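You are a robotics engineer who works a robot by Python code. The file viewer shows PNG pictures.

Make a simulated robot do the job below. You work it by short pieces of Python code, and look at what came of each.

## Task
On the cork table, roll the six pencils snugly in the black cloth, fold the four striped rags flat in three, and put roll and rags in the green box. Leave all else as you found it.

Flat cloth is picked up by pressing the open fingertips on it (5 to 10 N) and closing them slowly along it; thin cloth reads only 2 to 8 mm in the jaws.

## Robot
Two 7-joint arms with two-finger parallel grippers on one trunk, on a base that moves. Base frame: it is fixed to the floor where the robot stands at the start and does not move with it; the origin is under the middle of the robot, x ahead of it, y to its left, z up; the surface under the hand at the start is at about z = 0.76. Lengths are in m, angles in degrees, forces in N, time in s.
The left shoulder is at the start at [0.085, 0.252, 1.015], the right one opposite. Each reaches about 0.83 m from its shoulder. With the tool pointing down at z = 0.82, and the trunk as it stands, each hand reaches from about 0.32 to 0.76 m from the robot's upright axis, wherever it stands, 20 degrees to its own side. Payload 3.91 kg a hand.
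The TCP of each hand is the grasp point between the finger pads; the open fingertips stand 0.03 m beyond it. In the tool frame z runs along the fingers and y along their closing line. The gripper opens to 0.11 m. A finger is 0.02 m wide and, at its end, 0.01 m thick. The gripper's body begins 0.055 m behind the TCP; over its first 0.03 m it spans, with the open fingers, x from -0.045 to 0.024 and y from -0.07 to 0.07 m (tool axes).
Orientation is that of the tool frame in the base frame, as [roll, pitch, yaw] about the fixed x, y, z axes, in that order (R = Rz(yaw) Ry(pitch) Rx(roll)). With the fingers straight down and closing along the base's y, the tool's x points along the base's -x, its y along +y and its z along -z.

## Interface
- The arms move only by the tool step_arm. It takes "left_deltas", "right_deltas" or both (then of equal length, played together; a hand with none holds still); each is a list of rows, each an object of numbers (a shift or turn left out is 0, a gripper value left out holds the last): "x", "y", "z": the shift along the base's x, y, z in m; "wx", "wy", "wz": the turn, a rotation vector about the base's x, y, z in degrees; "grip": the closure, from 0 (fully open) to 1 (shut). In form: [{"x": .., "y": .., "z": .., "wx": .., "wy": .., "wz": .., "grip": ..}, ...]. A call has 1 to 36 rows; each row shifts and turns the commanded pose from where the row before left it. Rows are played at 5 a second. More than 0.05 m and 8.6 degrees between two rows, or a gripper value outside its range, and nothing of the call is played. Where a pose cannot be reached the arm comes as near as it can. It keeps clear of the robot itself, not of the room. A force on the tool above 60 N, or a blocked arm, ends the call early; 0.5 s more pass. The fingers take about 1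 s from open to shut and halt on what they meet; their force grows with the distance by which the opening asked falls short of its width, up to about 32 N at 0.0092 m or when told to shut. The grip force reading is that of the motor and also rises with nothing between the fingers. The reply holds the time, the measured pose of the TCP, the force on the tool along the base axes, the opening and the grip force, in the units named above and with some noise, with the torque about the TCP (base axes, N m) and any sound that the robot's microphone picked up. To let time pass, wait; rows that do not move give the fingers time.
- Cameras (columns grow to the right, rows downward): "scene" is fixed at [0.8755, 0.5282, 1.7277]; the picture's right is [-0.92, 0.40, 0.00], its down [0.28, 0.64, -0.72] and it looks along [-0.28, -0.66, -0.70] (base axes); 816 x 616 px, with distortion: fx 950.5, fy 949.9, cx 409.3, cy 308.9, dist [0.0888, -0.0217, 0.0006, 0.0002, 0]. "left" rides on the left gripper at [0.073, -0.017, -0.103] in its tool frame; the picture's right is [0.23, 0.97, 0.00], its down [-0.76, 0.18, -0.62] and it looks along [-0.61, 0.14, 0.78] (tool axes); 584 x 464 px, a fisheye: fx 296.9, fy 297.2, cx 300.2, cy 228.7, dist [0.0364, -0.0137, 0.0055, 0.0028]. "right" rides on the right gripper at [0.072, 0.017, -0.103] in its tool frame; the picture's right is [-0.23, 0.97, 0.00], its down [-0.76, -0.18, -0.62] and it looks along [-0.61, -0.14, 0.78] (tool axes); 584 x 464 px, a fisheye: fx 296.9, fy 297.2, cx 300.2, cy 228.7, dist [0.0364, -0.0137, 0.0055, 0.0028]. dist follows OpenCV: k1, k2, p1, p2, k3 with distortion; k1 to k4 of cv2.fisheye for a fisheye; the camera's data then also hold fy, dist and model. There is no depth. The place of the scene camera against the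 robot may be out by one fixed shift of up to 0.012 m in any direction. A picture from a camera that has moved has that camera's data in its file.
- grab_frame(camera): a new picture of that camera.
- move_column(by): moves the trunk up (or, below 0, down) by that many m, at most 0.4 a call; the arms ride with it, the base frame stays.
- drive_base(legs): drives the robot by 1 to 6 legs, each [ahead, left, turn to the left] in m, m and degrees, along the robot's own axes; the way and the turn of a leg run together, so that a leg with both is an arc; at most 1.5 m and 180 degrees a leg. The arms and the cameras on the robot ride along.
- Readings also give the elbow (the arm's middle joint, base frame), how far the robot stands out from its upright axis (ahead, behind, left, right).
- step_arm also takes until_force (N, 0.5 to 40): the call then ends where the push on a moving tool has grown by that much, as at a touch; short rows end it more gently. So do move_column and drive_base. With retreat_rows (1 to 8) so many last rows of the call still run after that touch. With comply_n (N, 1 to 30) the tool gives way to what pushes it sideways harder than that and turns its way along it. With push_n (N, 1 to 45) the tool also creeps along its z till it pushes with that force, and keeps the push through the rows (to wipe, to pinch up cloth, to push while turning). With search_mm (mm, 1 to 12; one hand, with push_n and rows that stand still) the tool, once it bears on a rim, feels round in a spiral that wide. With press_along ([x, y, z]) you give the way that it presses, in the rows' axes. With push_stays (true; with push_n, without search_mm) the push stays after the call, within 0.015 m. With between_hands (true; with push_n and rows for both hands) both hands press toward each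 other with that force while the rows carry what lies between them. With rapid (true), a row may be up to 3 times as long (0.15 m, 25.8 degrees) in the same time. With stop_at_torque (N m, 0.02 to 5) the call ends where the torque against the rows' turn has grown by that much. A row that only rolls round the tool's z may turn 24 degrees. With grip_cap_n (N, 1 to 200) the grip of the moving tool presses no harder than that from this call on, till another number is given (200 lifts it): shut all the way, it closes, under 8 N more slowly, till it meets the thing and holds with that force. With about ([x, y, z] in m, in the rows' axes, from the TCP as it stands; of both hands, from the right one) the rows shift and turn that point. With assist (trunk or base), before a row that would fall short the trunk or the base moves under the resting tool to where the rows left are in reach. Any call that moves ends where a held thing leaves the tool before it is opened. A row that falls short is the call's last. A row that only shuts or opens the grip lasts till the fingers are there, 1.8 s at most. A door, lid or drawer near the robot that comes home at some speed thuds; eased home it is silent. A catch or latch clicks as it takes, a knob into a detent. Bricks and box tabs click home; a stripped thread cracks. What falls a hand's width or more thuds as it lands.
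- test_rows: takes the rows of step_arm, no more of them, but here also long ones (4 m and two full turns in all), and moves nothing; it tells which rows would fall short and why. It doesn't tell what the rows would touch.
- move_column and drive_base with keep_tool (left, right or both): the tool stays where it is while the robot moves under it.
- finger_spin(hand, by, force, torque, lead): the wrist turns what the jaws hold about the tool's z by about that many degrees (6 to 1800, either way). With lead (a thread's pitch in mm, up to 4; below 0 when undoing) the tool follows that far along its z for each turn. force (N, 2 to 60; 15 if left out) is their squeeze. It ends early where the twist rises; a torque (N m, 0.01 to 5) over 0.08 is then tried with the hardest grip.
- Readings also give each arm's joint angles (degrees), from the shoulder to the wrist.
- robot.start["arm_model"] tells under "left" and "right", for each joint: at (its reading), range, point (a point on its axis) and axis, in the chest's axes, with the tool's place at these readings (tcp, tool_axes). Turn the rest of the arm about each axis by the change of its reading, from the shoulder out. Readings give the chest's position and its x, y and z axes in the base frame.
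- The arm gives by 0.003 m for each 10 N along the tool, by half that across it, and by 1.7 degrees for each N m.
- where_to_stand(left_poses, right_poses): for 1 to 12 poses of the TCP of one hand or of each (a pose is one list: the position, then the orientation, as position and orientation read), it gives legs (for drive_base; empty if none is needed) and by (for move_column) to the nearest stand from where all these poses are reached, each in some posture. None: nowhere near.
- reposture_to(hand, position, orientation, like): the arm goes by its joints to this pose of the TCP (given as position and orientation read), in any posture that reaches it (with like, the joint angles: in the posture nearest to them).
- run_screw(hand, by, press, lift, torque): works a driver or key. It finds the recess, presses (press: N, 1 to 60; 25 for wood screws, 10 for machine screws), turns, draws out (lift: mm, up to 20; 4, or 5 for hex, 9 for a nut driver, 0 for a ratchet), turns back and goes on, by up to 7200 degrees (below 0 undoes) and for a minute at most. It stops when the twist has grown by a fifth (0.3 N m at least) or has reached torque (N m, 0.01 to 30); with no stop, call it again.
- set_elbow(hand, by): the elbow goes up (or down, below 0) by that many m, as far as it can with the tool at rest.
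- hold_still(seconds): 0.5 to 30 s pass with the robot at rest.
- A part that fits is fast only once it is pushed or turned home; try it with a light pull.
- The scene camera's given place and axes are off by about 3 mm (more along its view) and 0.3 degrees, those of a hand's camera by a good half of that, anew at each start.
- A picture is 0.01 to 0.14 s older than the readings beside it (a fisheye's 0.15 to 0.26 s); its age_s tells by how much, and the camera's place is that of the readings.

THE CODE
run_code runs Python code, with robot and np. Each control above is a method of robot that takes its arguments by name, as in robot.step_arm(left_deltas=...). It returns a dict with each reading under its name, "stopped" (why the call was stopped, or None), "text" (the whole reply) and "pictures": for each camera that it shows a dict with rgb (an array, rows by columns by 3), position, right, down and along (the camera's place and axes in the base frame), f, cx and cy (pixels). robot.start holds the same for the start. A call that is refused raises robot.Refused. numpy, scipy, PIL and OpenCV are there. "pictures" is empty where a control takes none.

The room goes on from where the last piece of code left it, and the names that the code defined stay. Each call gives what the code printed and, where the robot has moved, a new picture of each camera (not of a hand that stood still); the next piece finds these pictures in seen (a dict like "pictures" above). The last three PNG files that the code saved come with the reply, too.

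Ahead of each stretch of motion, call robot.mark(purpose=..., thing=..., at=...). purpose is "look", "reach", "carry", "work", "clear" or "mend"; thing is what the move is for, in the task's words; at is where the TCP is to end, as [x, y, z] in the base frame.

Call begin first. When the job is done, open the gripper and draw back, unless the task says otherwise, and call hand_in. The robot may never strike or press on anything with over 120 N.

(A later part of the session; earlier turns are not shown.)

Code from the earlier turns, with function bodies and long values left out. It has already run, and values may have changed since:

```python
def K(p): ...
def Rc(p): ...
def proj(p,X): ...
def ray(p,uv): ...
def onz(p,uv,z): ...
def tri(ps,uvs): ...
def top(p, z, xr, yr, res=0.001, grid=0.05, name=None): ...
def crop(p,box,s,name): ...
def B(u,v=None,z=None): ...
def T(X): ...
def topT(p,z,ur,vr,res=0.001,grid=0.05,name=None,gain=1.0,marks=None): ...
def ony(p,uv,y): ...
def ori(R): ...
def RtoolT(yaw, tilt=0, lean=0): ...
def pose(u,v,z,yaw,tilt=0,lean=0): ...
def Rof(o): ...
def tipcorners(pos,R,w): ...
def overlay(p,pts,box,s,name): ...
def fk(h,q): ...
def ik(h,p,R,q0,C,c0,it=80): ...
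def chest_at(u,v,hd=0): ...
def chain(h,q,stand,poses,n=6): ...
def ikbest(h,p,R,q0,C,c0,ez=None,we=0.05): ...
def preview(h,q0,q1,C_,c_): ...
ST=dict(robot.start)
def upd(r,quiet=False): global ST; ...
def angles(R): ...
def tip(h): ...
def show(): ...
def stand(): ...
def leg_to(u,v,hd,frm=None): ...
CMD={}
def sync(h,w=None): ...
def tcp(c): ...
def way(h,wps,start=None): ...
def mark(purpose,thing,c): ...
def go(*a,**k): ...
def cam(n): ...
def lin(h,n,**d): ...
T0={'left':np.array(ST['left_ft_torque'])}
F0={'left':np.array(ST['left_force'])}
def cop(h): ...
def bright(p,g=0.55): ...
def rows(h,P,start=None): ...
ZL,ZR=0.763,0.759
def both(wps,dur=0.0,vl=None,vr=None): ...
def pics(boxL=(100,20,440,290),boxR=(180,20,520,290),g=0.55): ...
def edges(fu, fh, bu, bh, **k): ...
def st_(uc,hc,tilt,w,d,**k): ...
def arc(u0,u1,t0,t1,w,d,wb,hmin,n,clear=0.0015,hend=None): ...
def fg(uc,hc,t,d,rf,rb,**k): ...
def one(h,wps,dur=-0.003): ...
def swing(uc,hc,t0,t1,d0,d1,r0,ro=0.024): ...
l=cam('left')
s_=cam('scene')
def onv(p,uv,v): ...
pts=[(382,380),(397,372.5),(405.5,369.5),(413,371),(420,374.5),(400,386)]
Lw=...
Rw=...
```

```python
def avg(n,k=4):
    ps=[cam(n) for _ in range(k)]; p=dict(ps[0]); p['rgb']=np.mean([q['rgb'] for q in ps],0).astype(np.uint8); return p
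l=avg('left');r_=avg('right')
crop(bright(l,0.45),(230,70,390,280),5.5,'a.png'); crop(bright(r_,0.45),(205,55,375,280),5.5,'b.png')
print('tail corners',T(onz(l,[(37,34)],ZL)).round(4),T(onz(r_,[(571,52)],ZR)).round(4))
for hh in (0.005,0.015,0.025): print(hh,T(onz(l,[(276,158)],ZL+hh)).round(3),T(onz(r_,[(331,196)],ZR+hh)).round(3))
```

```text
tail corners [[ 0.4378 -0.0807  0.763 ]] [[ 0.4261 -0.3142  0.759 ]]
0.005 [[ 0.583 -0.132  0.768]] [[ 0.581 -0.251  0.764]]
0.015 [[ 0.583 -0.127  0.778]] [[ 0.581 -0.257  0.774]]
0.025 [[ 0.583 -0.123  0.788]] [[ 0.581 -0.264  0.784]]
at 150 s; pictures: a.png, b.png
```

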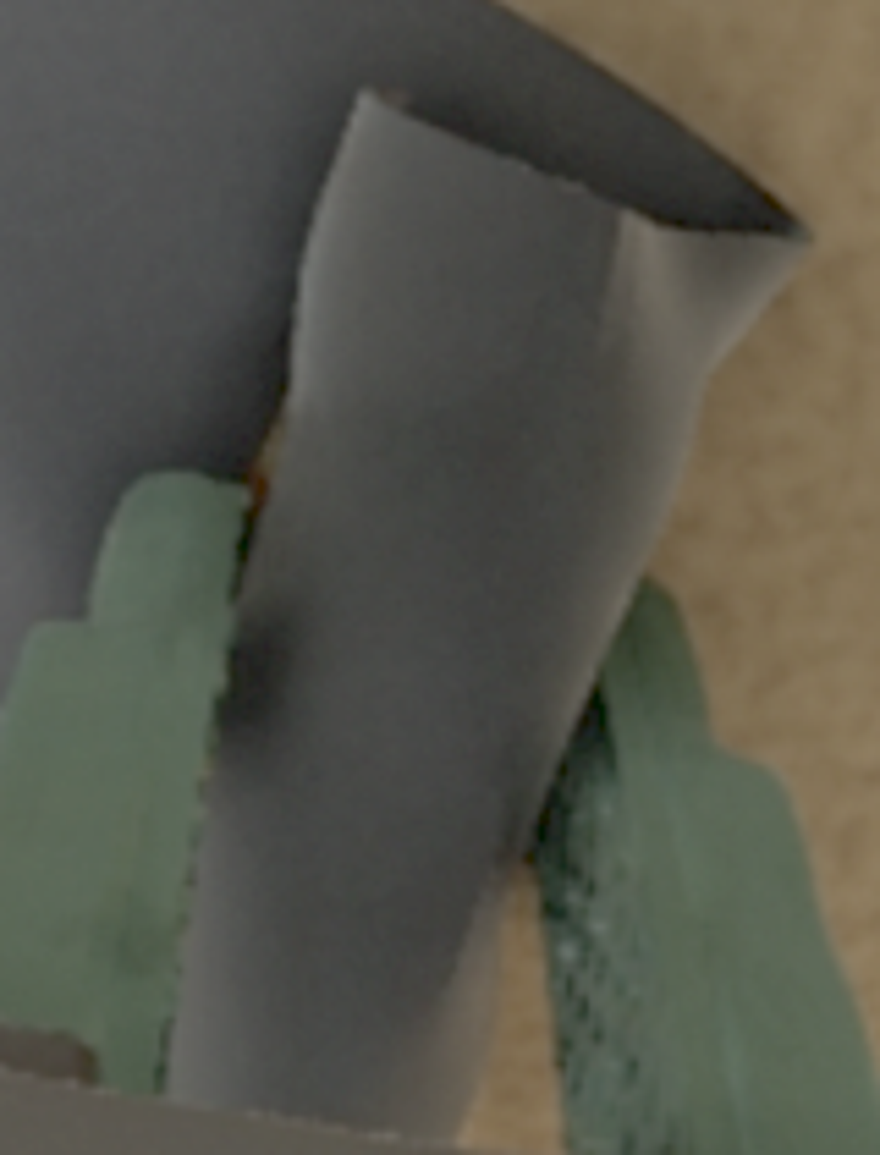

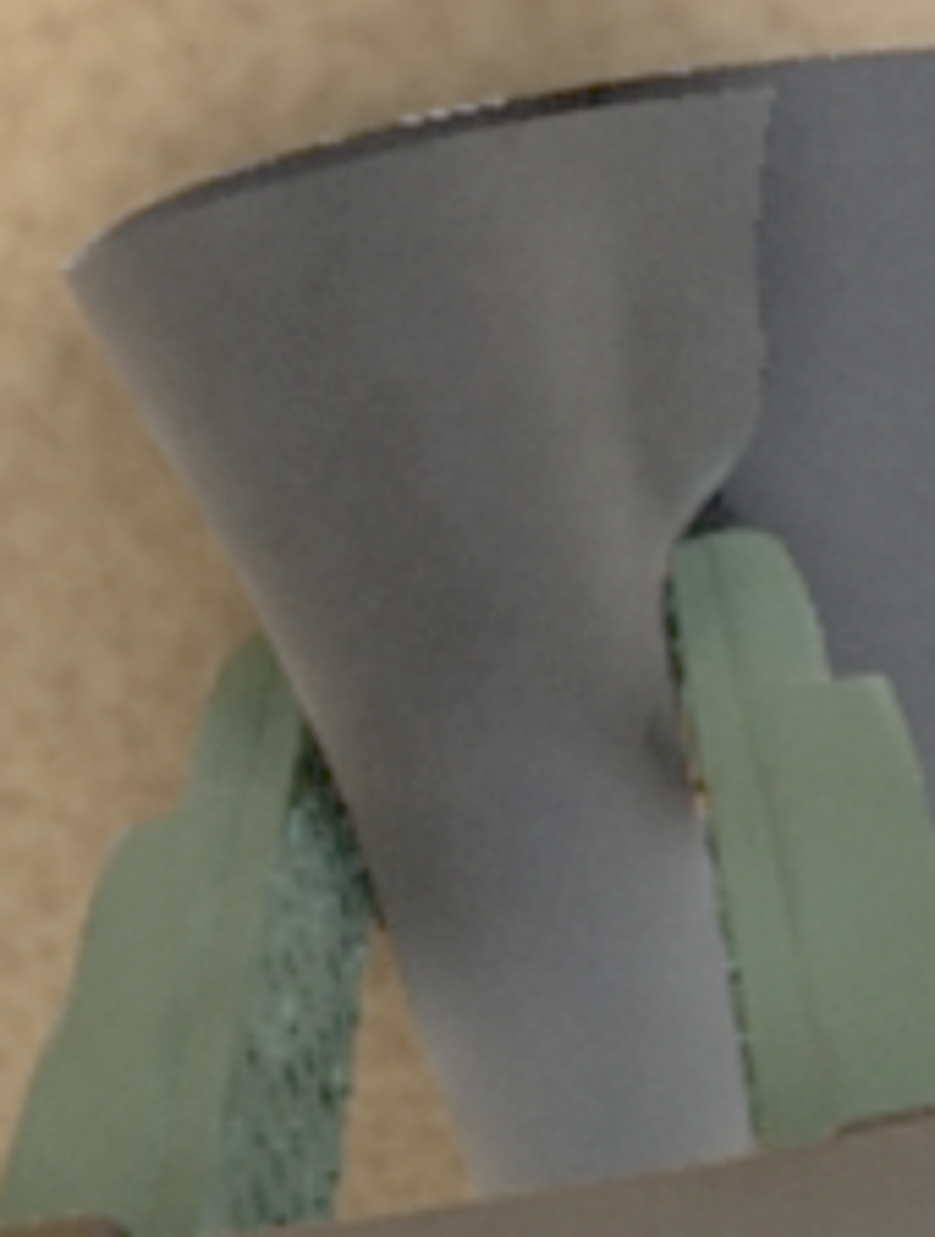

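```python
A=arc(0.598,0.596,2,-56,0.024,0.0145,0.029,0.018,10,clear=0.001)
print(A[-1])
W=both(A,dur=-0.004)
go(**W,m=('work','black cloth roll'))
pics(boxL=(140,50,440,290),boxR=(160,50,460,290))
crop(bright(cam('scene'),0.5),(350,235,470,395),7,'s.png')
```

```text
{'u': np.float64(0.6080210448020481), 'h': np.float64(0.021311420527598525), 'tilt': -56.0, 'w': 0.024, 'n': 1}
STOPPED: stopped in row 5 (right hand): the held thing left the tool; the commanded pose is now the measured one
   ['stopped in row 5 (right hand): the held thing left the tool; the commanded pose is now the measured one']
 t=151.8 left tip [ 0.6033 -0.1427  0.7742] err [0. 0. 0.] ang [ 89.9 -23.8  -0.1] w 0.0242 gf 0.0 F [-0.6 -0.3 -0.3] q [127  15 -99 104  66 -81   2]
 t=151.8 right tip [ 0.5987 -0.2646  0.7691] err [0. 0. 0.] ang [-89.8 -23.5   0.1] w 0.0252 gf 0.3 F [-0.2 -0.6  0.2] q [ 127   34 -101  117   64  -79   -3]
at 152 s; pictures: scene, right, left, hands.png, s.png
```

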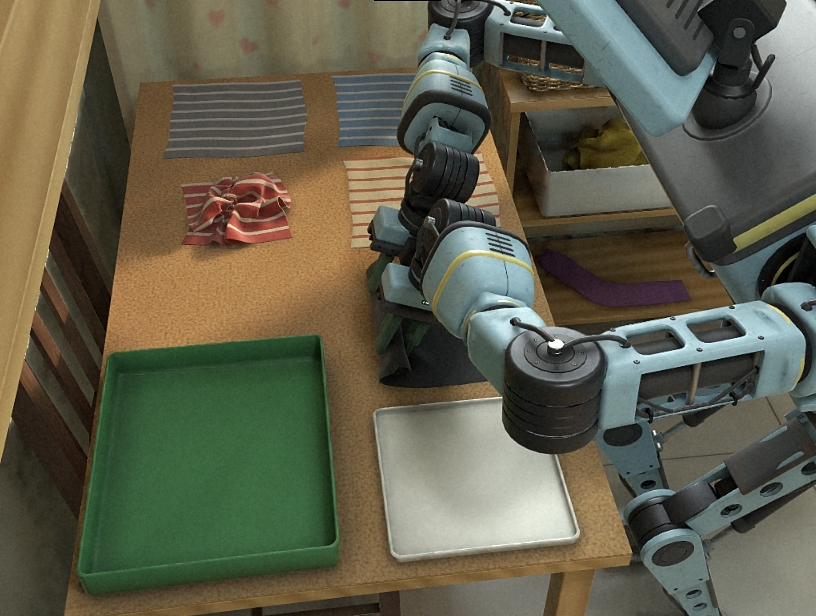

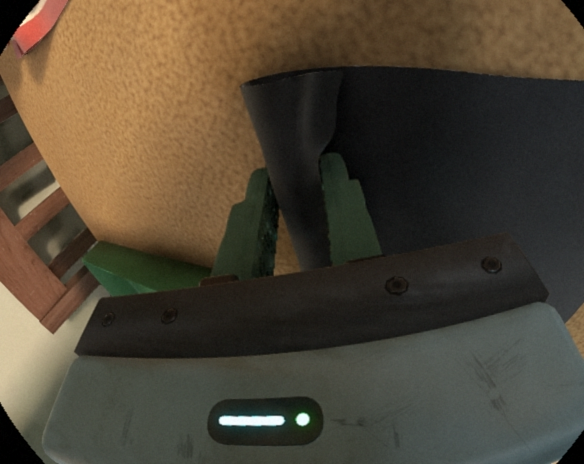

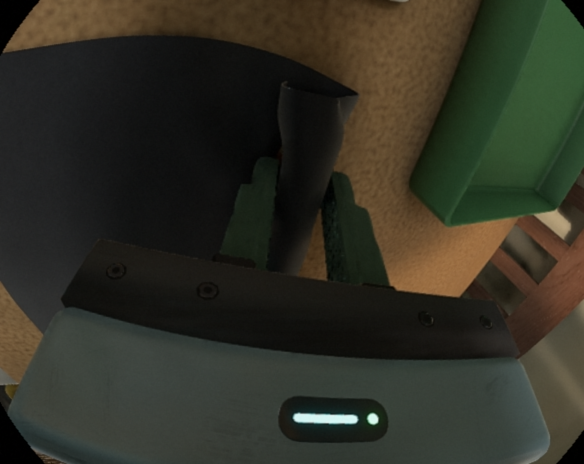

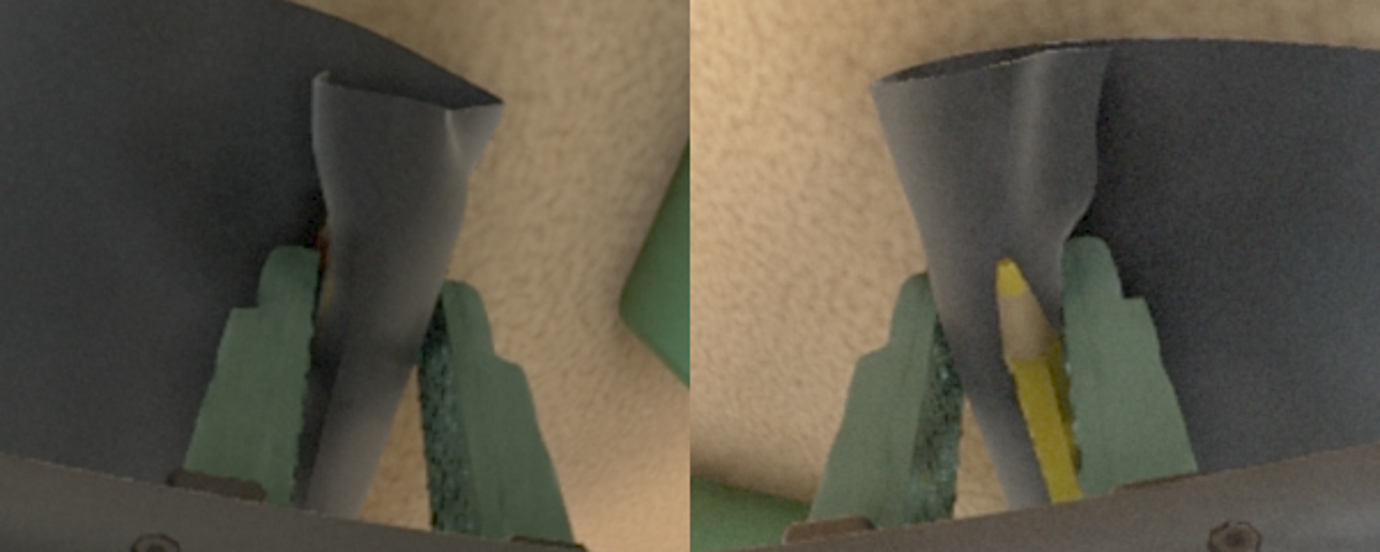

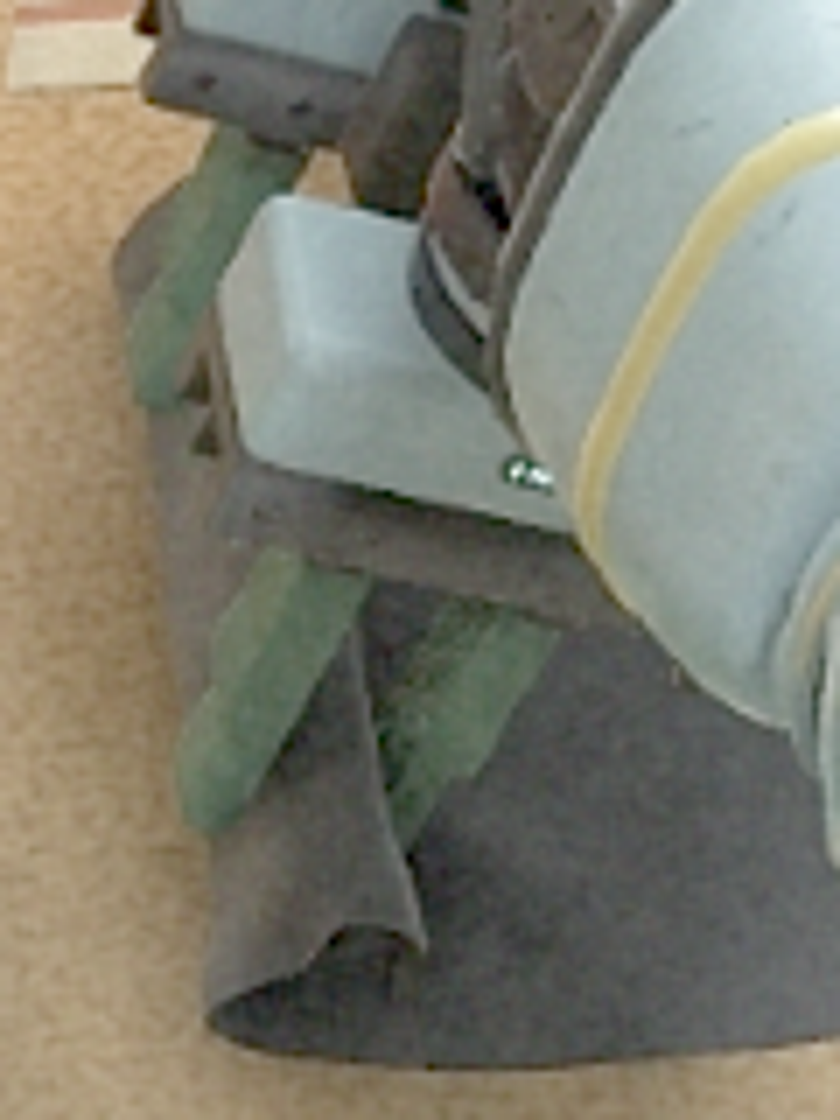

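```python
r=robot.grab_frame(camera='right'); print(r['text'][:200])
l=avg('left');r_=avg('right')
crop(bright(l,0.45),(230,70,390,280),5.5,'a.png'); crop(bright(r_,0.45),(205,55,375,280),5.5,'b.png')
crop(bright(avg('scene'),0.5),(350,235,470,395),7,'s.png')
```

```text
taken
at 152 s; pictures: a.png, b.png, s.png
```

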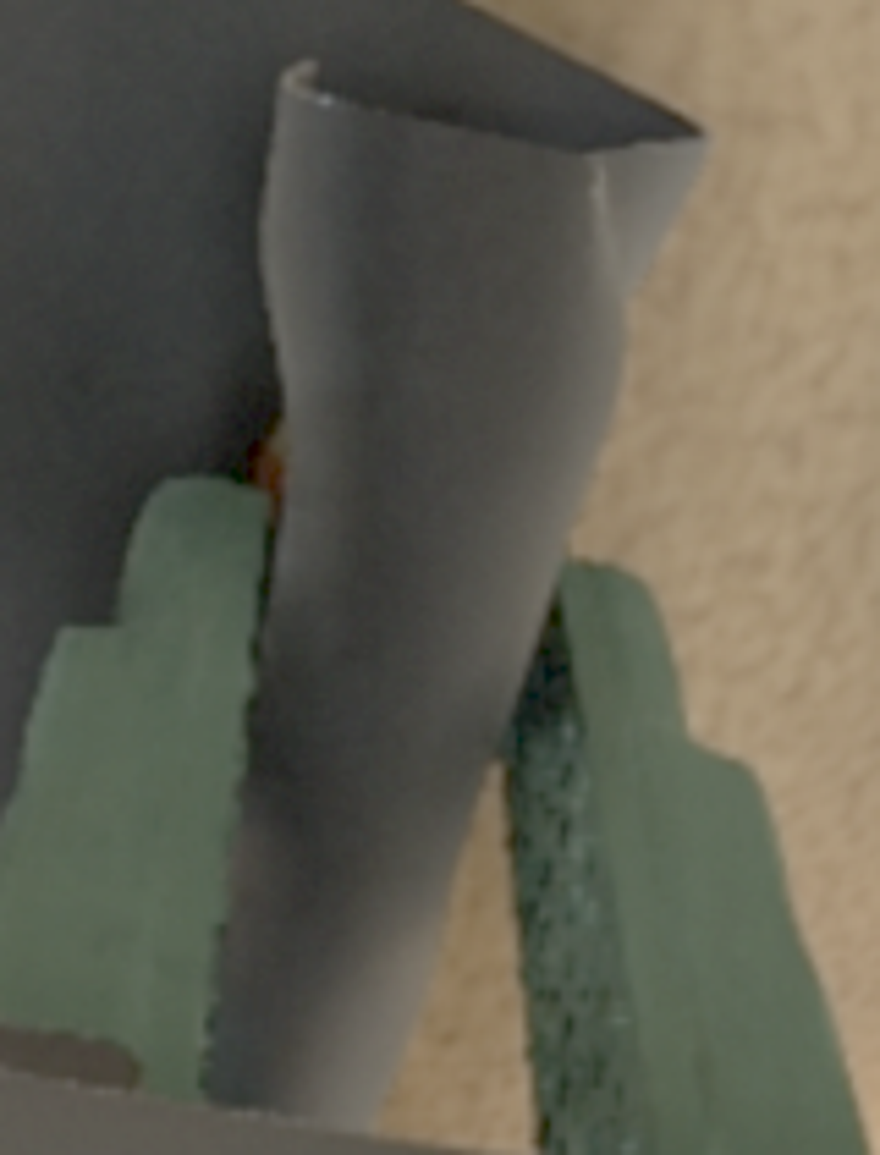

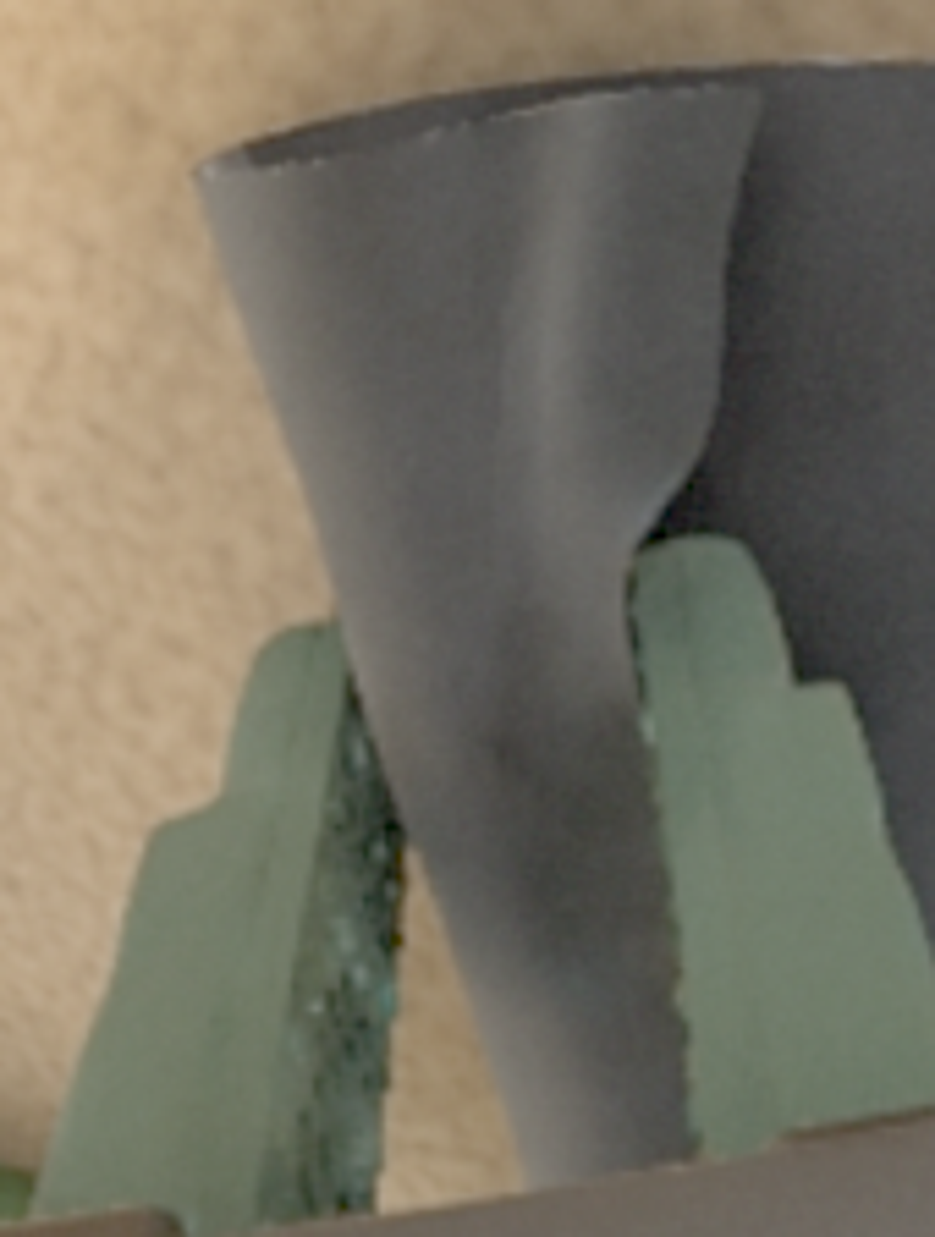

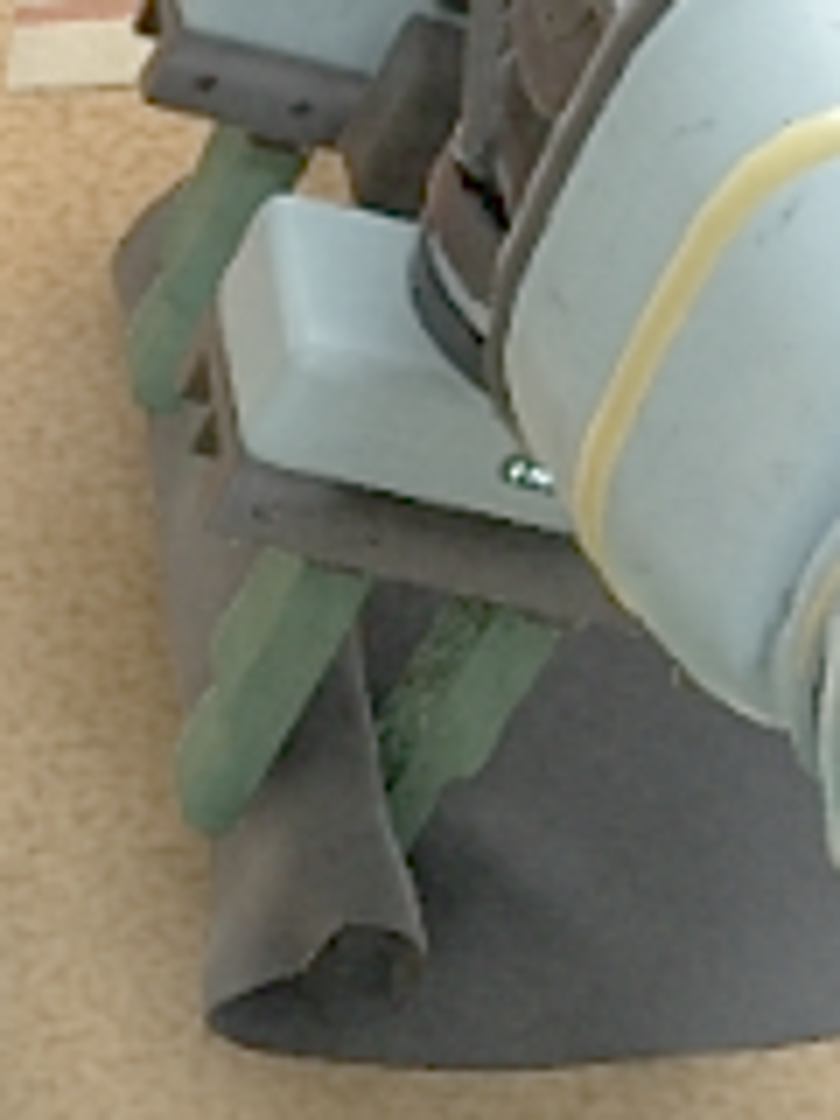

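```python
print(CMD)
W=both([edges(0.570,0.006,0.622,0.020,n=3),edges(0.562,0.040,0.622,0.050,n=3),dict(u=0.53,h=0.055,tilt=0,w=0.04,n=3),dict(u=0.475,h=0.03,tilt=0,w=0.03,n=4)],dur=-0.004)
W['L'][2]['v']=-0.13;W['L'][3]['v']=-0.122;W['R'][2]['v']=-0.268;W['R'][3]['v']=-0.272
go(**W,test=True)
go(**W,m=('reach','black cloth tail'))
topT(cam('left'),ZL,(0.40,0.66),(-0.26,-0.04),0.0003,grid=0.01,name='t1.png',gain=1.8)
topT(cam('right'),ZR,(0.40,0.66),(-0.36,-0.14),0.0003,grid=0.01,name='t2.png',gain=1.8)
crop(bright(avg('scene'),0.5),(350,235,470,395),7,'s.png')
```

```text
{'left': array([  0.60327576,  -0.14269391,   0.77415125,  89.8907059 , -23.79978698,  -0.14410495,   0.024     ]), 'right': array([  0.5986877 ,  -0.26460336,   0.7690882 , -89.78191195, -23.49984822,   0.08696223,   0.024     ])}
every row is in reach
 t=155.3 left tip [ 0.4746 -0.122   0.7928] err [-0.4 -0.  -0.2] ang [89.9 -0.7 -0.1] w 0.0335 gf 0.1 F [-0.4  0.1 -0.2] q [126  19 -92 115  90 -88   5]
 t=155.3 right tip [ 0.4709 -0.2723  0.789 ] err [-0.1 -0.3  0. ] ang [-89.9  -0.1   0.1] w 0.0338 gf 0.0 F [ 0.2 -0.2 -0.1] q [129  38 -96 126  91 -85  -1]
at 155 s; pictures: scene, right, left, t1.png, t2.png, s.png
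```

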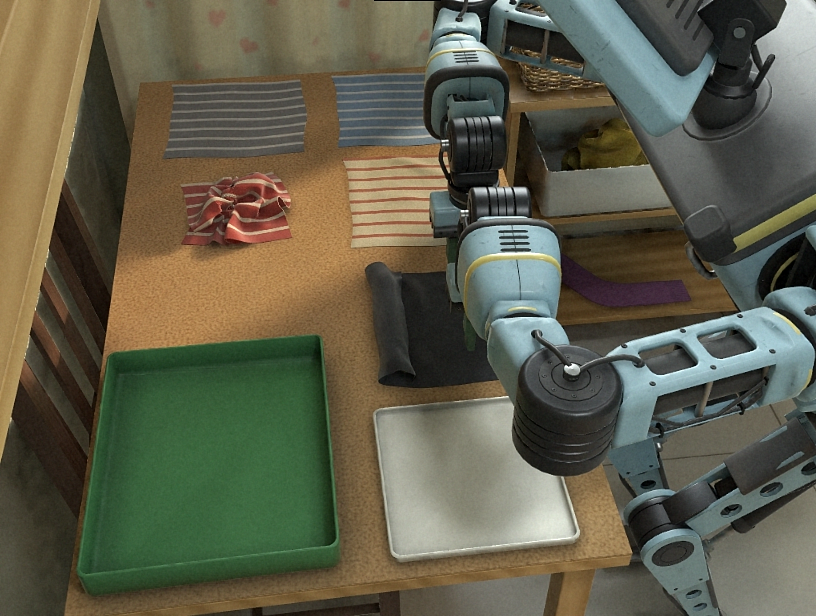

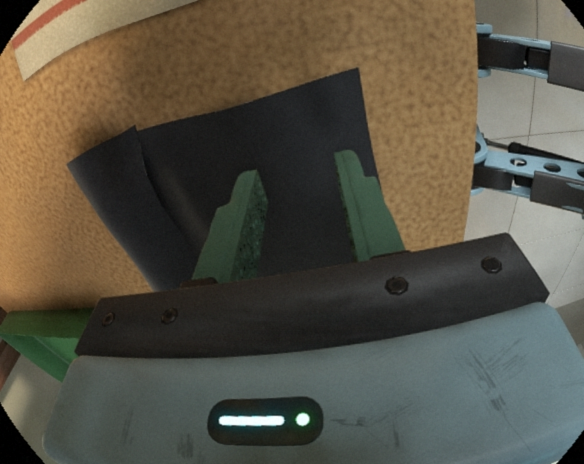

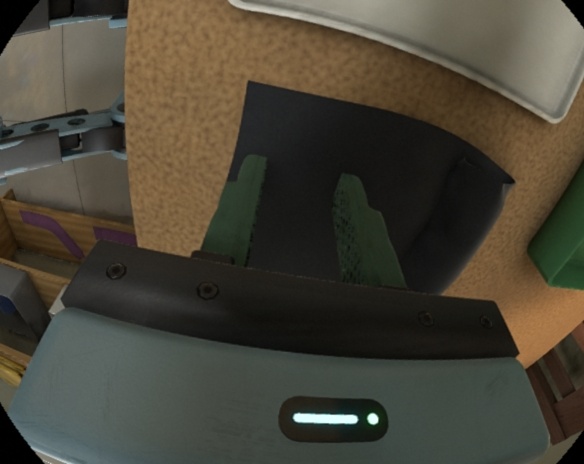

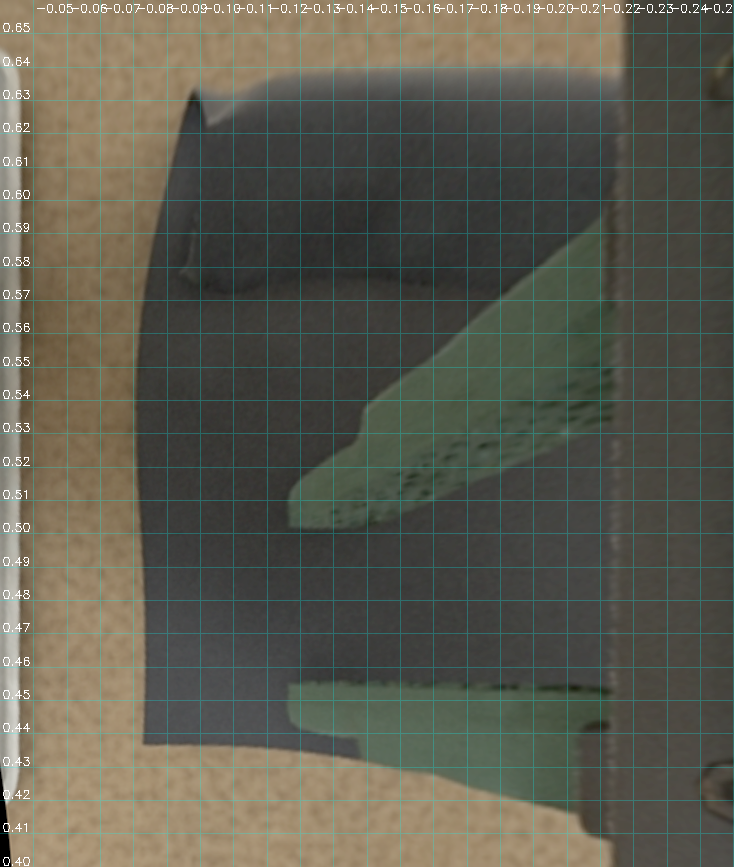

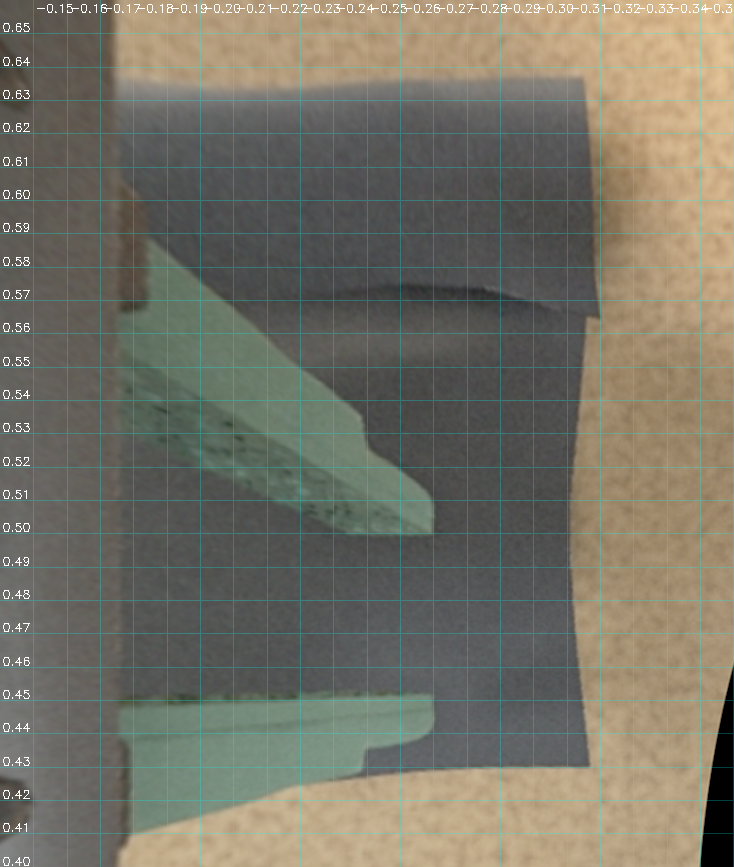

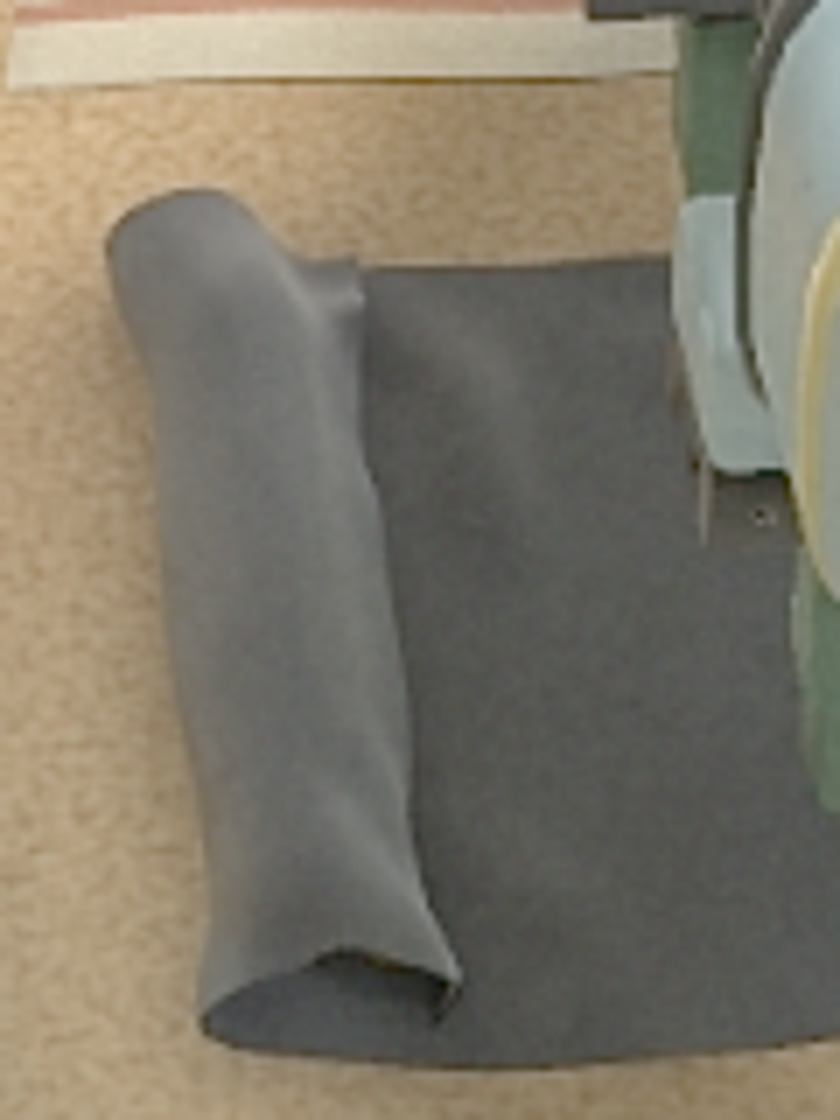

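```python
def zero(hs=('left','right')):
    for h in hs: T0[h]=np.array(ST[h+'_ft_torque']); F0[h]=np.array(ST[h+'_force'])
sync('left');sync('right')
go(L=[dict(u=0.4545,v=-0.115,z=ZL+0.012,tilt=-0.6,w=0.028,n=3),dict(z=ZL+0.003,n=2)],R=[dict(u=0.4495,v=-0.267,z=ZR+0.012,tilt=-0.1,w=0.028,n=3),dict(z=ZR+0.003,n=2)],m=('reach','black cloth tail'))
zero()
go(L=[dict(dz=-0.002,n=1),dict(n=5)],R=[dict(dz=-0.002,n=1),dict(n=5)],push_n=7,grip_cap_n=200)
print(cop('left'),cop('right'))
```

```text
t=156.7 left tip [ 0.4547 -0.1151  0.7662] err [ 0.2 -0.1  0.2] ang [90.  -0.7 -0.1] w 0.0276 gf 0.1 F [-0.4 -0.  -0.2] q [123  20 -94 119  86 -87   8]
 t=156.7 right tip [ 0.4492 -0.2664  0.7621] err [-0.3  0.6  0.1] ang [-89.8  -0.2   0.1] w 0.0278 gf 0.2 F [-0.1  0.1  0.2] q [126  36 -98 129  86 -84   4]
 t=158.1 left tip [ 0.4544 -0.1151  0.7622] err [0. 0. 0.] ang [89.9 -0.7 -0.1] w 0.0273 gf 0.1 F [-0.1  1.3  7.2] q [123  20 -94 119  85 -87   8]
 t=158.1 right tip [ 0.4494 -0.2662  0.7592] err [0. 0. 0.] ang [-89.8   0.    0.1] w 0.0281 gf 0.8 F [-1.2 -0.8  5.3] q [125  36 -98 129  86 -84   3]
[-16.8  -5.6] [-23.3   2.6]
at 158 s; pictures: scene, right, left
```

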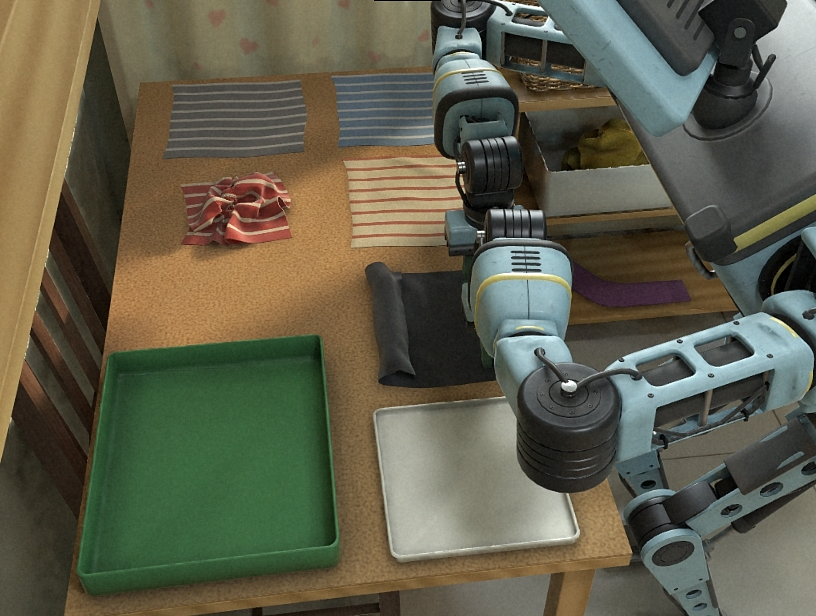

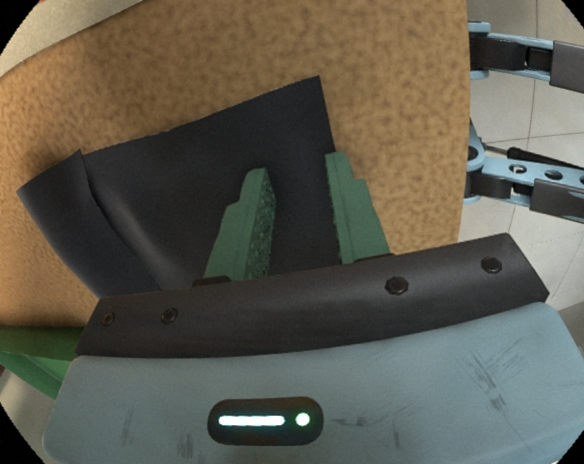

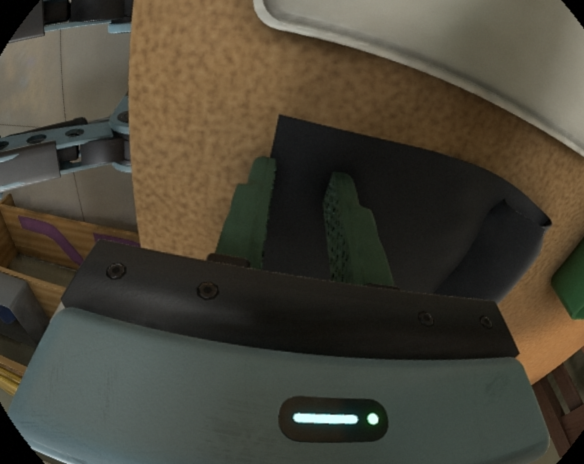

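```python
go(L=[dict(dtilt=0.5,n=1),dict(n=3)],R=[dict(dtilt=0.7,n=1),dict(n=3)],push_n=7,m=('reach','black cloth tail'))
print(cop('left'),cop('right'))
```

```text
t=159.1 left tip [ 0.4544 -0.1151  0.7621] err [0. 0. 0.] ang [89.9 -0.2 -0.1] w 0.0273 gf 0.1 F [-0.4  1.3  6.7] q [123  20 -94 119  86 -87   8]
 t=159.1 right tip [ 0.4494 -0.2662  0.7591] err [0. 0. 0.] ang [-89.8   0.4  -0. ] w 0.0278 gf 0.1 F [-0.9 -1.   5.6] q [125  36 -98 129  86 -84   3]
[-8.5 -8.3] [5.6 0.4]
at 159 s; pictures: scene
```

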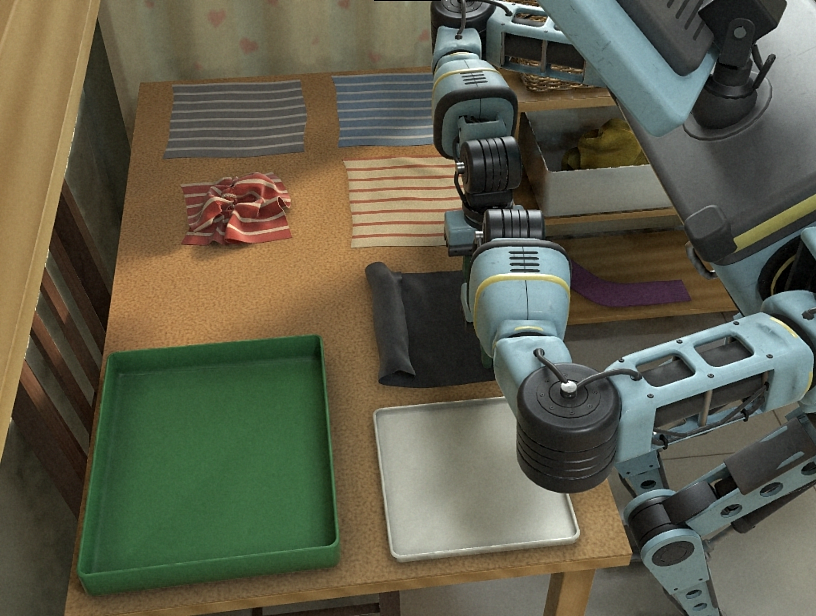

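```python
go(L=lin('left',5,w=0.0,dtilt=0.3),R=lin('right',5,w=0.0),push_n=7,m=('reach','black cloth tail'))
pics(boxL=(200,60,584,300),boxR=(0,60,400,300))
topT(cam('left'),ZL,(0.40,0.66),(-0.26,-0.04),0.0003,grid=0.01,name='t1.png',gain=1.8)
topT(cam('right'),ZR,(0.40,0.66),(-0.36,-0.14),0.0003,grid=0.01,name='t2.png',gain=1.8)
```

```text
t=160.7 left tip [ 0.454  -0.1156  0.7621] err [0. 0. 0.] ang [89.8  0.2 -0.4] w 0.0086 gf 11.1 F [-0.  -1.7  6.5] q [123  21 -94 119  86 -86   8]
 t=160.7 right tip [ 0.4488 -0.2659  0.7591] err [0. 0. 0.] ang [-89.6   0.4  -0. ] w 0.0000 gf 12.9 F [-2.1 -0.6  7.7] q [125  36 -98 129  86 -84   3]
at 161 s; pictures: scene, right, left, hands.png, t1.png, t2.png
```

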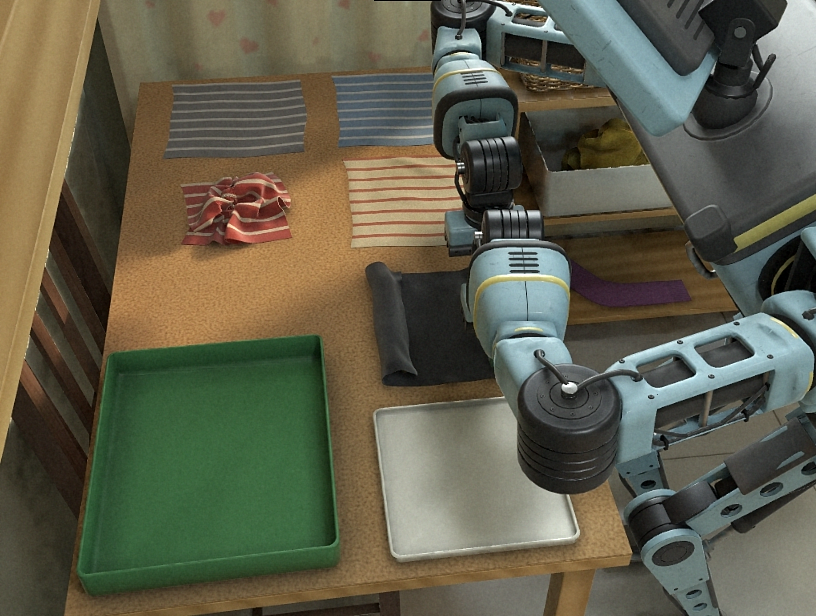

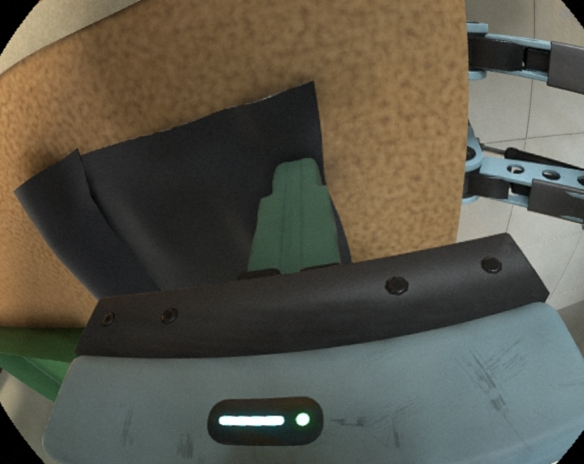

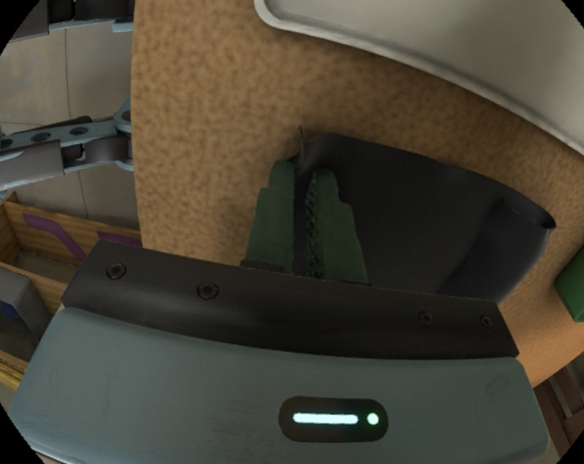

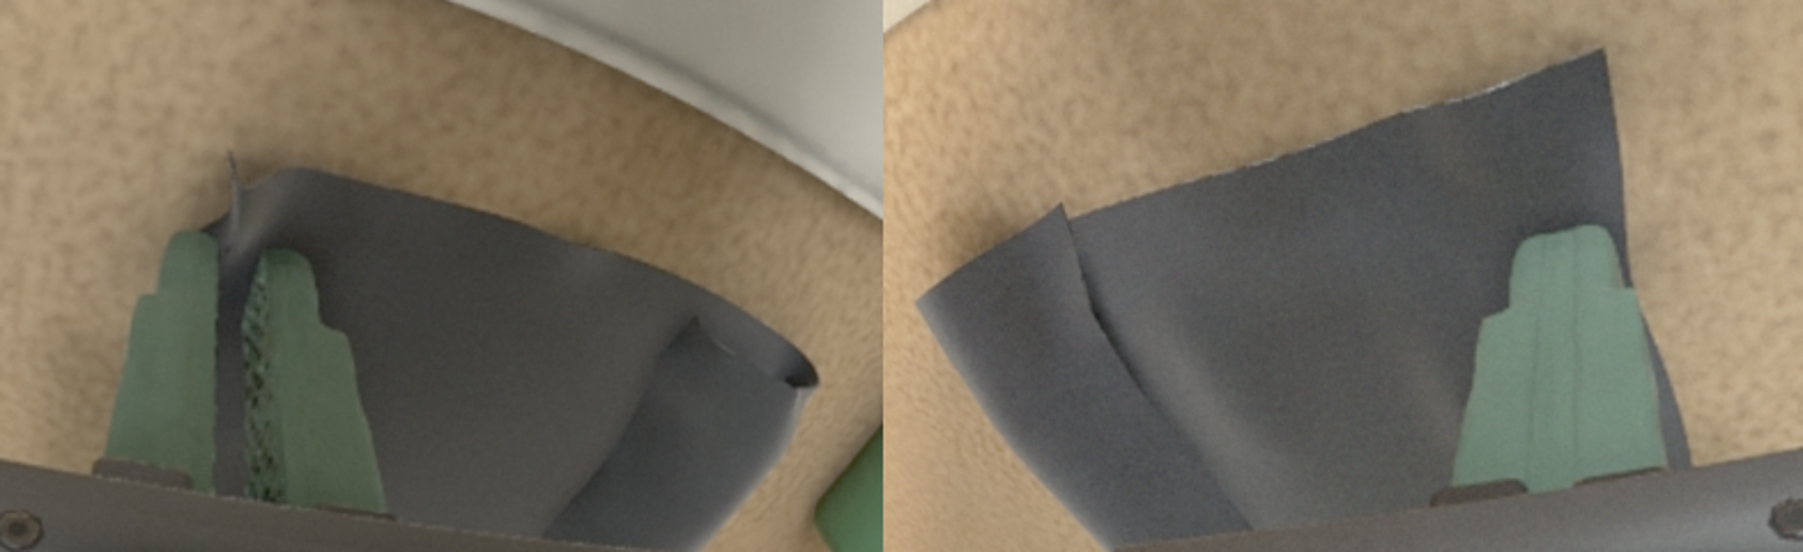

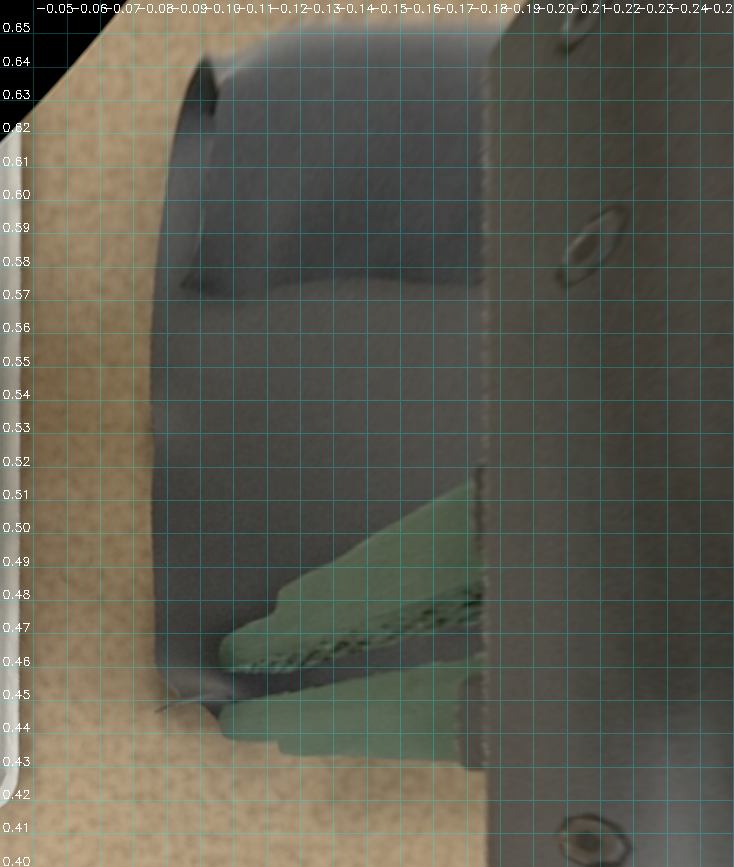

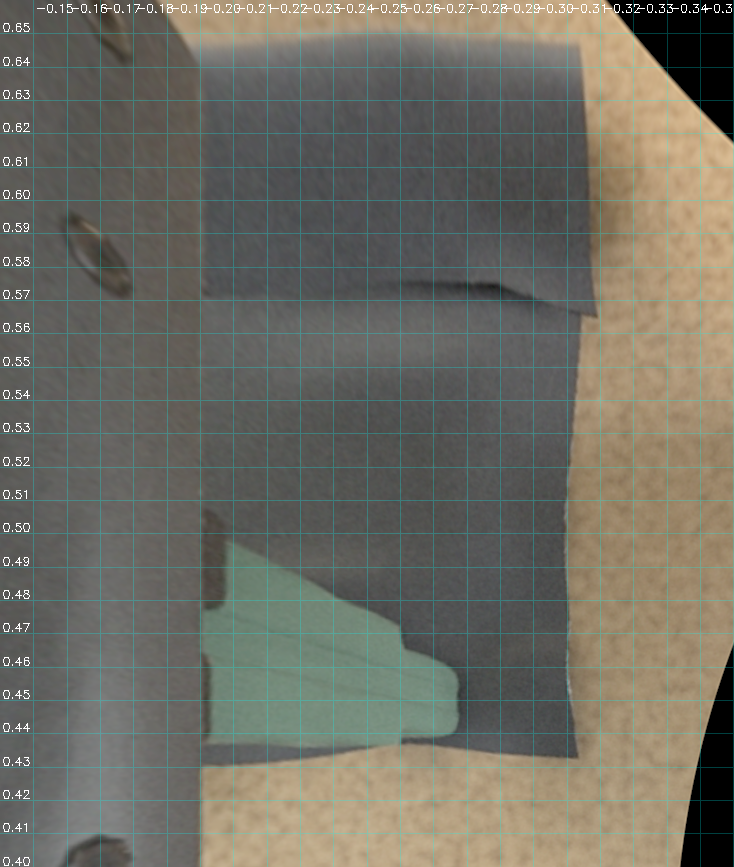

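```python
def press(hs,force=7,tol=9):
    zero(hs); K_={'left':'L','right':'R'}
    go(**{K_[h]:[dict(dz=-0.002,n=1),dict(n=5)] for h in hs},push_n=force,grip_cap_n=200,quiet=True)
    for it in range(2):
        c={h:cop(h) for h in hs}; print('cop',c,[ST[h+'_force'][2] for h in hs])
        mv={}
        for h in hs:
            yaw=CMD[h][3]; ax=np.array([np.sin(np.radians(yaw)),-np.cos(np.radians(yaw))])   # closing line in the table frame
            e=float(c[h]@ax)
            if abs(e)>tol:
                k=-np.clip(e/35,-0.6,0.6); mv[h]=dict(dtilt=k*ax[0],dlean=-k*ax[1],n=1)
        if not mv: break
        go(**{K_[h]:[mv.get(h,dict(n=1)),dict(n=3)] for h in hs},push_n=force,quiet=True)
    else: print('cop',{h:cop(h) for h in hs})
def pinch(hs,force=7,n=8):
    K_={'left':'L','right':'R'}
    go(**{K_[h]:lin(h,n,w=0.0) for h in hs},push_n=force)
CMD['right'][2]-=0.0022
go(R=[dict(z=ZR+0.005,n=2),dict(u=0.4595,w=0.036,tilt=0.3,n=2),dict(z=ZR+0.003,n=1)],m=('mend','black cloth tail'))
sync('right'); press(['right']); pinch(['right'])
pics(boxL=(200,60,584,300),boxR=(0,60,400,300))
```

```text
t=162.2 right tip [ 0.4606 -0.267   0.7616] err [ 1.1 -1.1 -0.4] ang [-89.6   0.4  -0. ] w 0.0359 gf 0.0 F [-0.2 -0.2  0. ] q [125  36 -97 127  87 -84   1]
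cop {'right': array([-3.6, -6. ])} [7.5]
 t=167.5 right tip [ 0.4599 -0.2664  0.7591] err [0. 0. 0.] ang [-89.8   0.6  -0. ] w 0.0018 gf 32.0 F [-2.5 -0.1  7.2] q [125  36 -97 126  86 -84   1]
at 168 s; pictures: scene, right, hands.png
```

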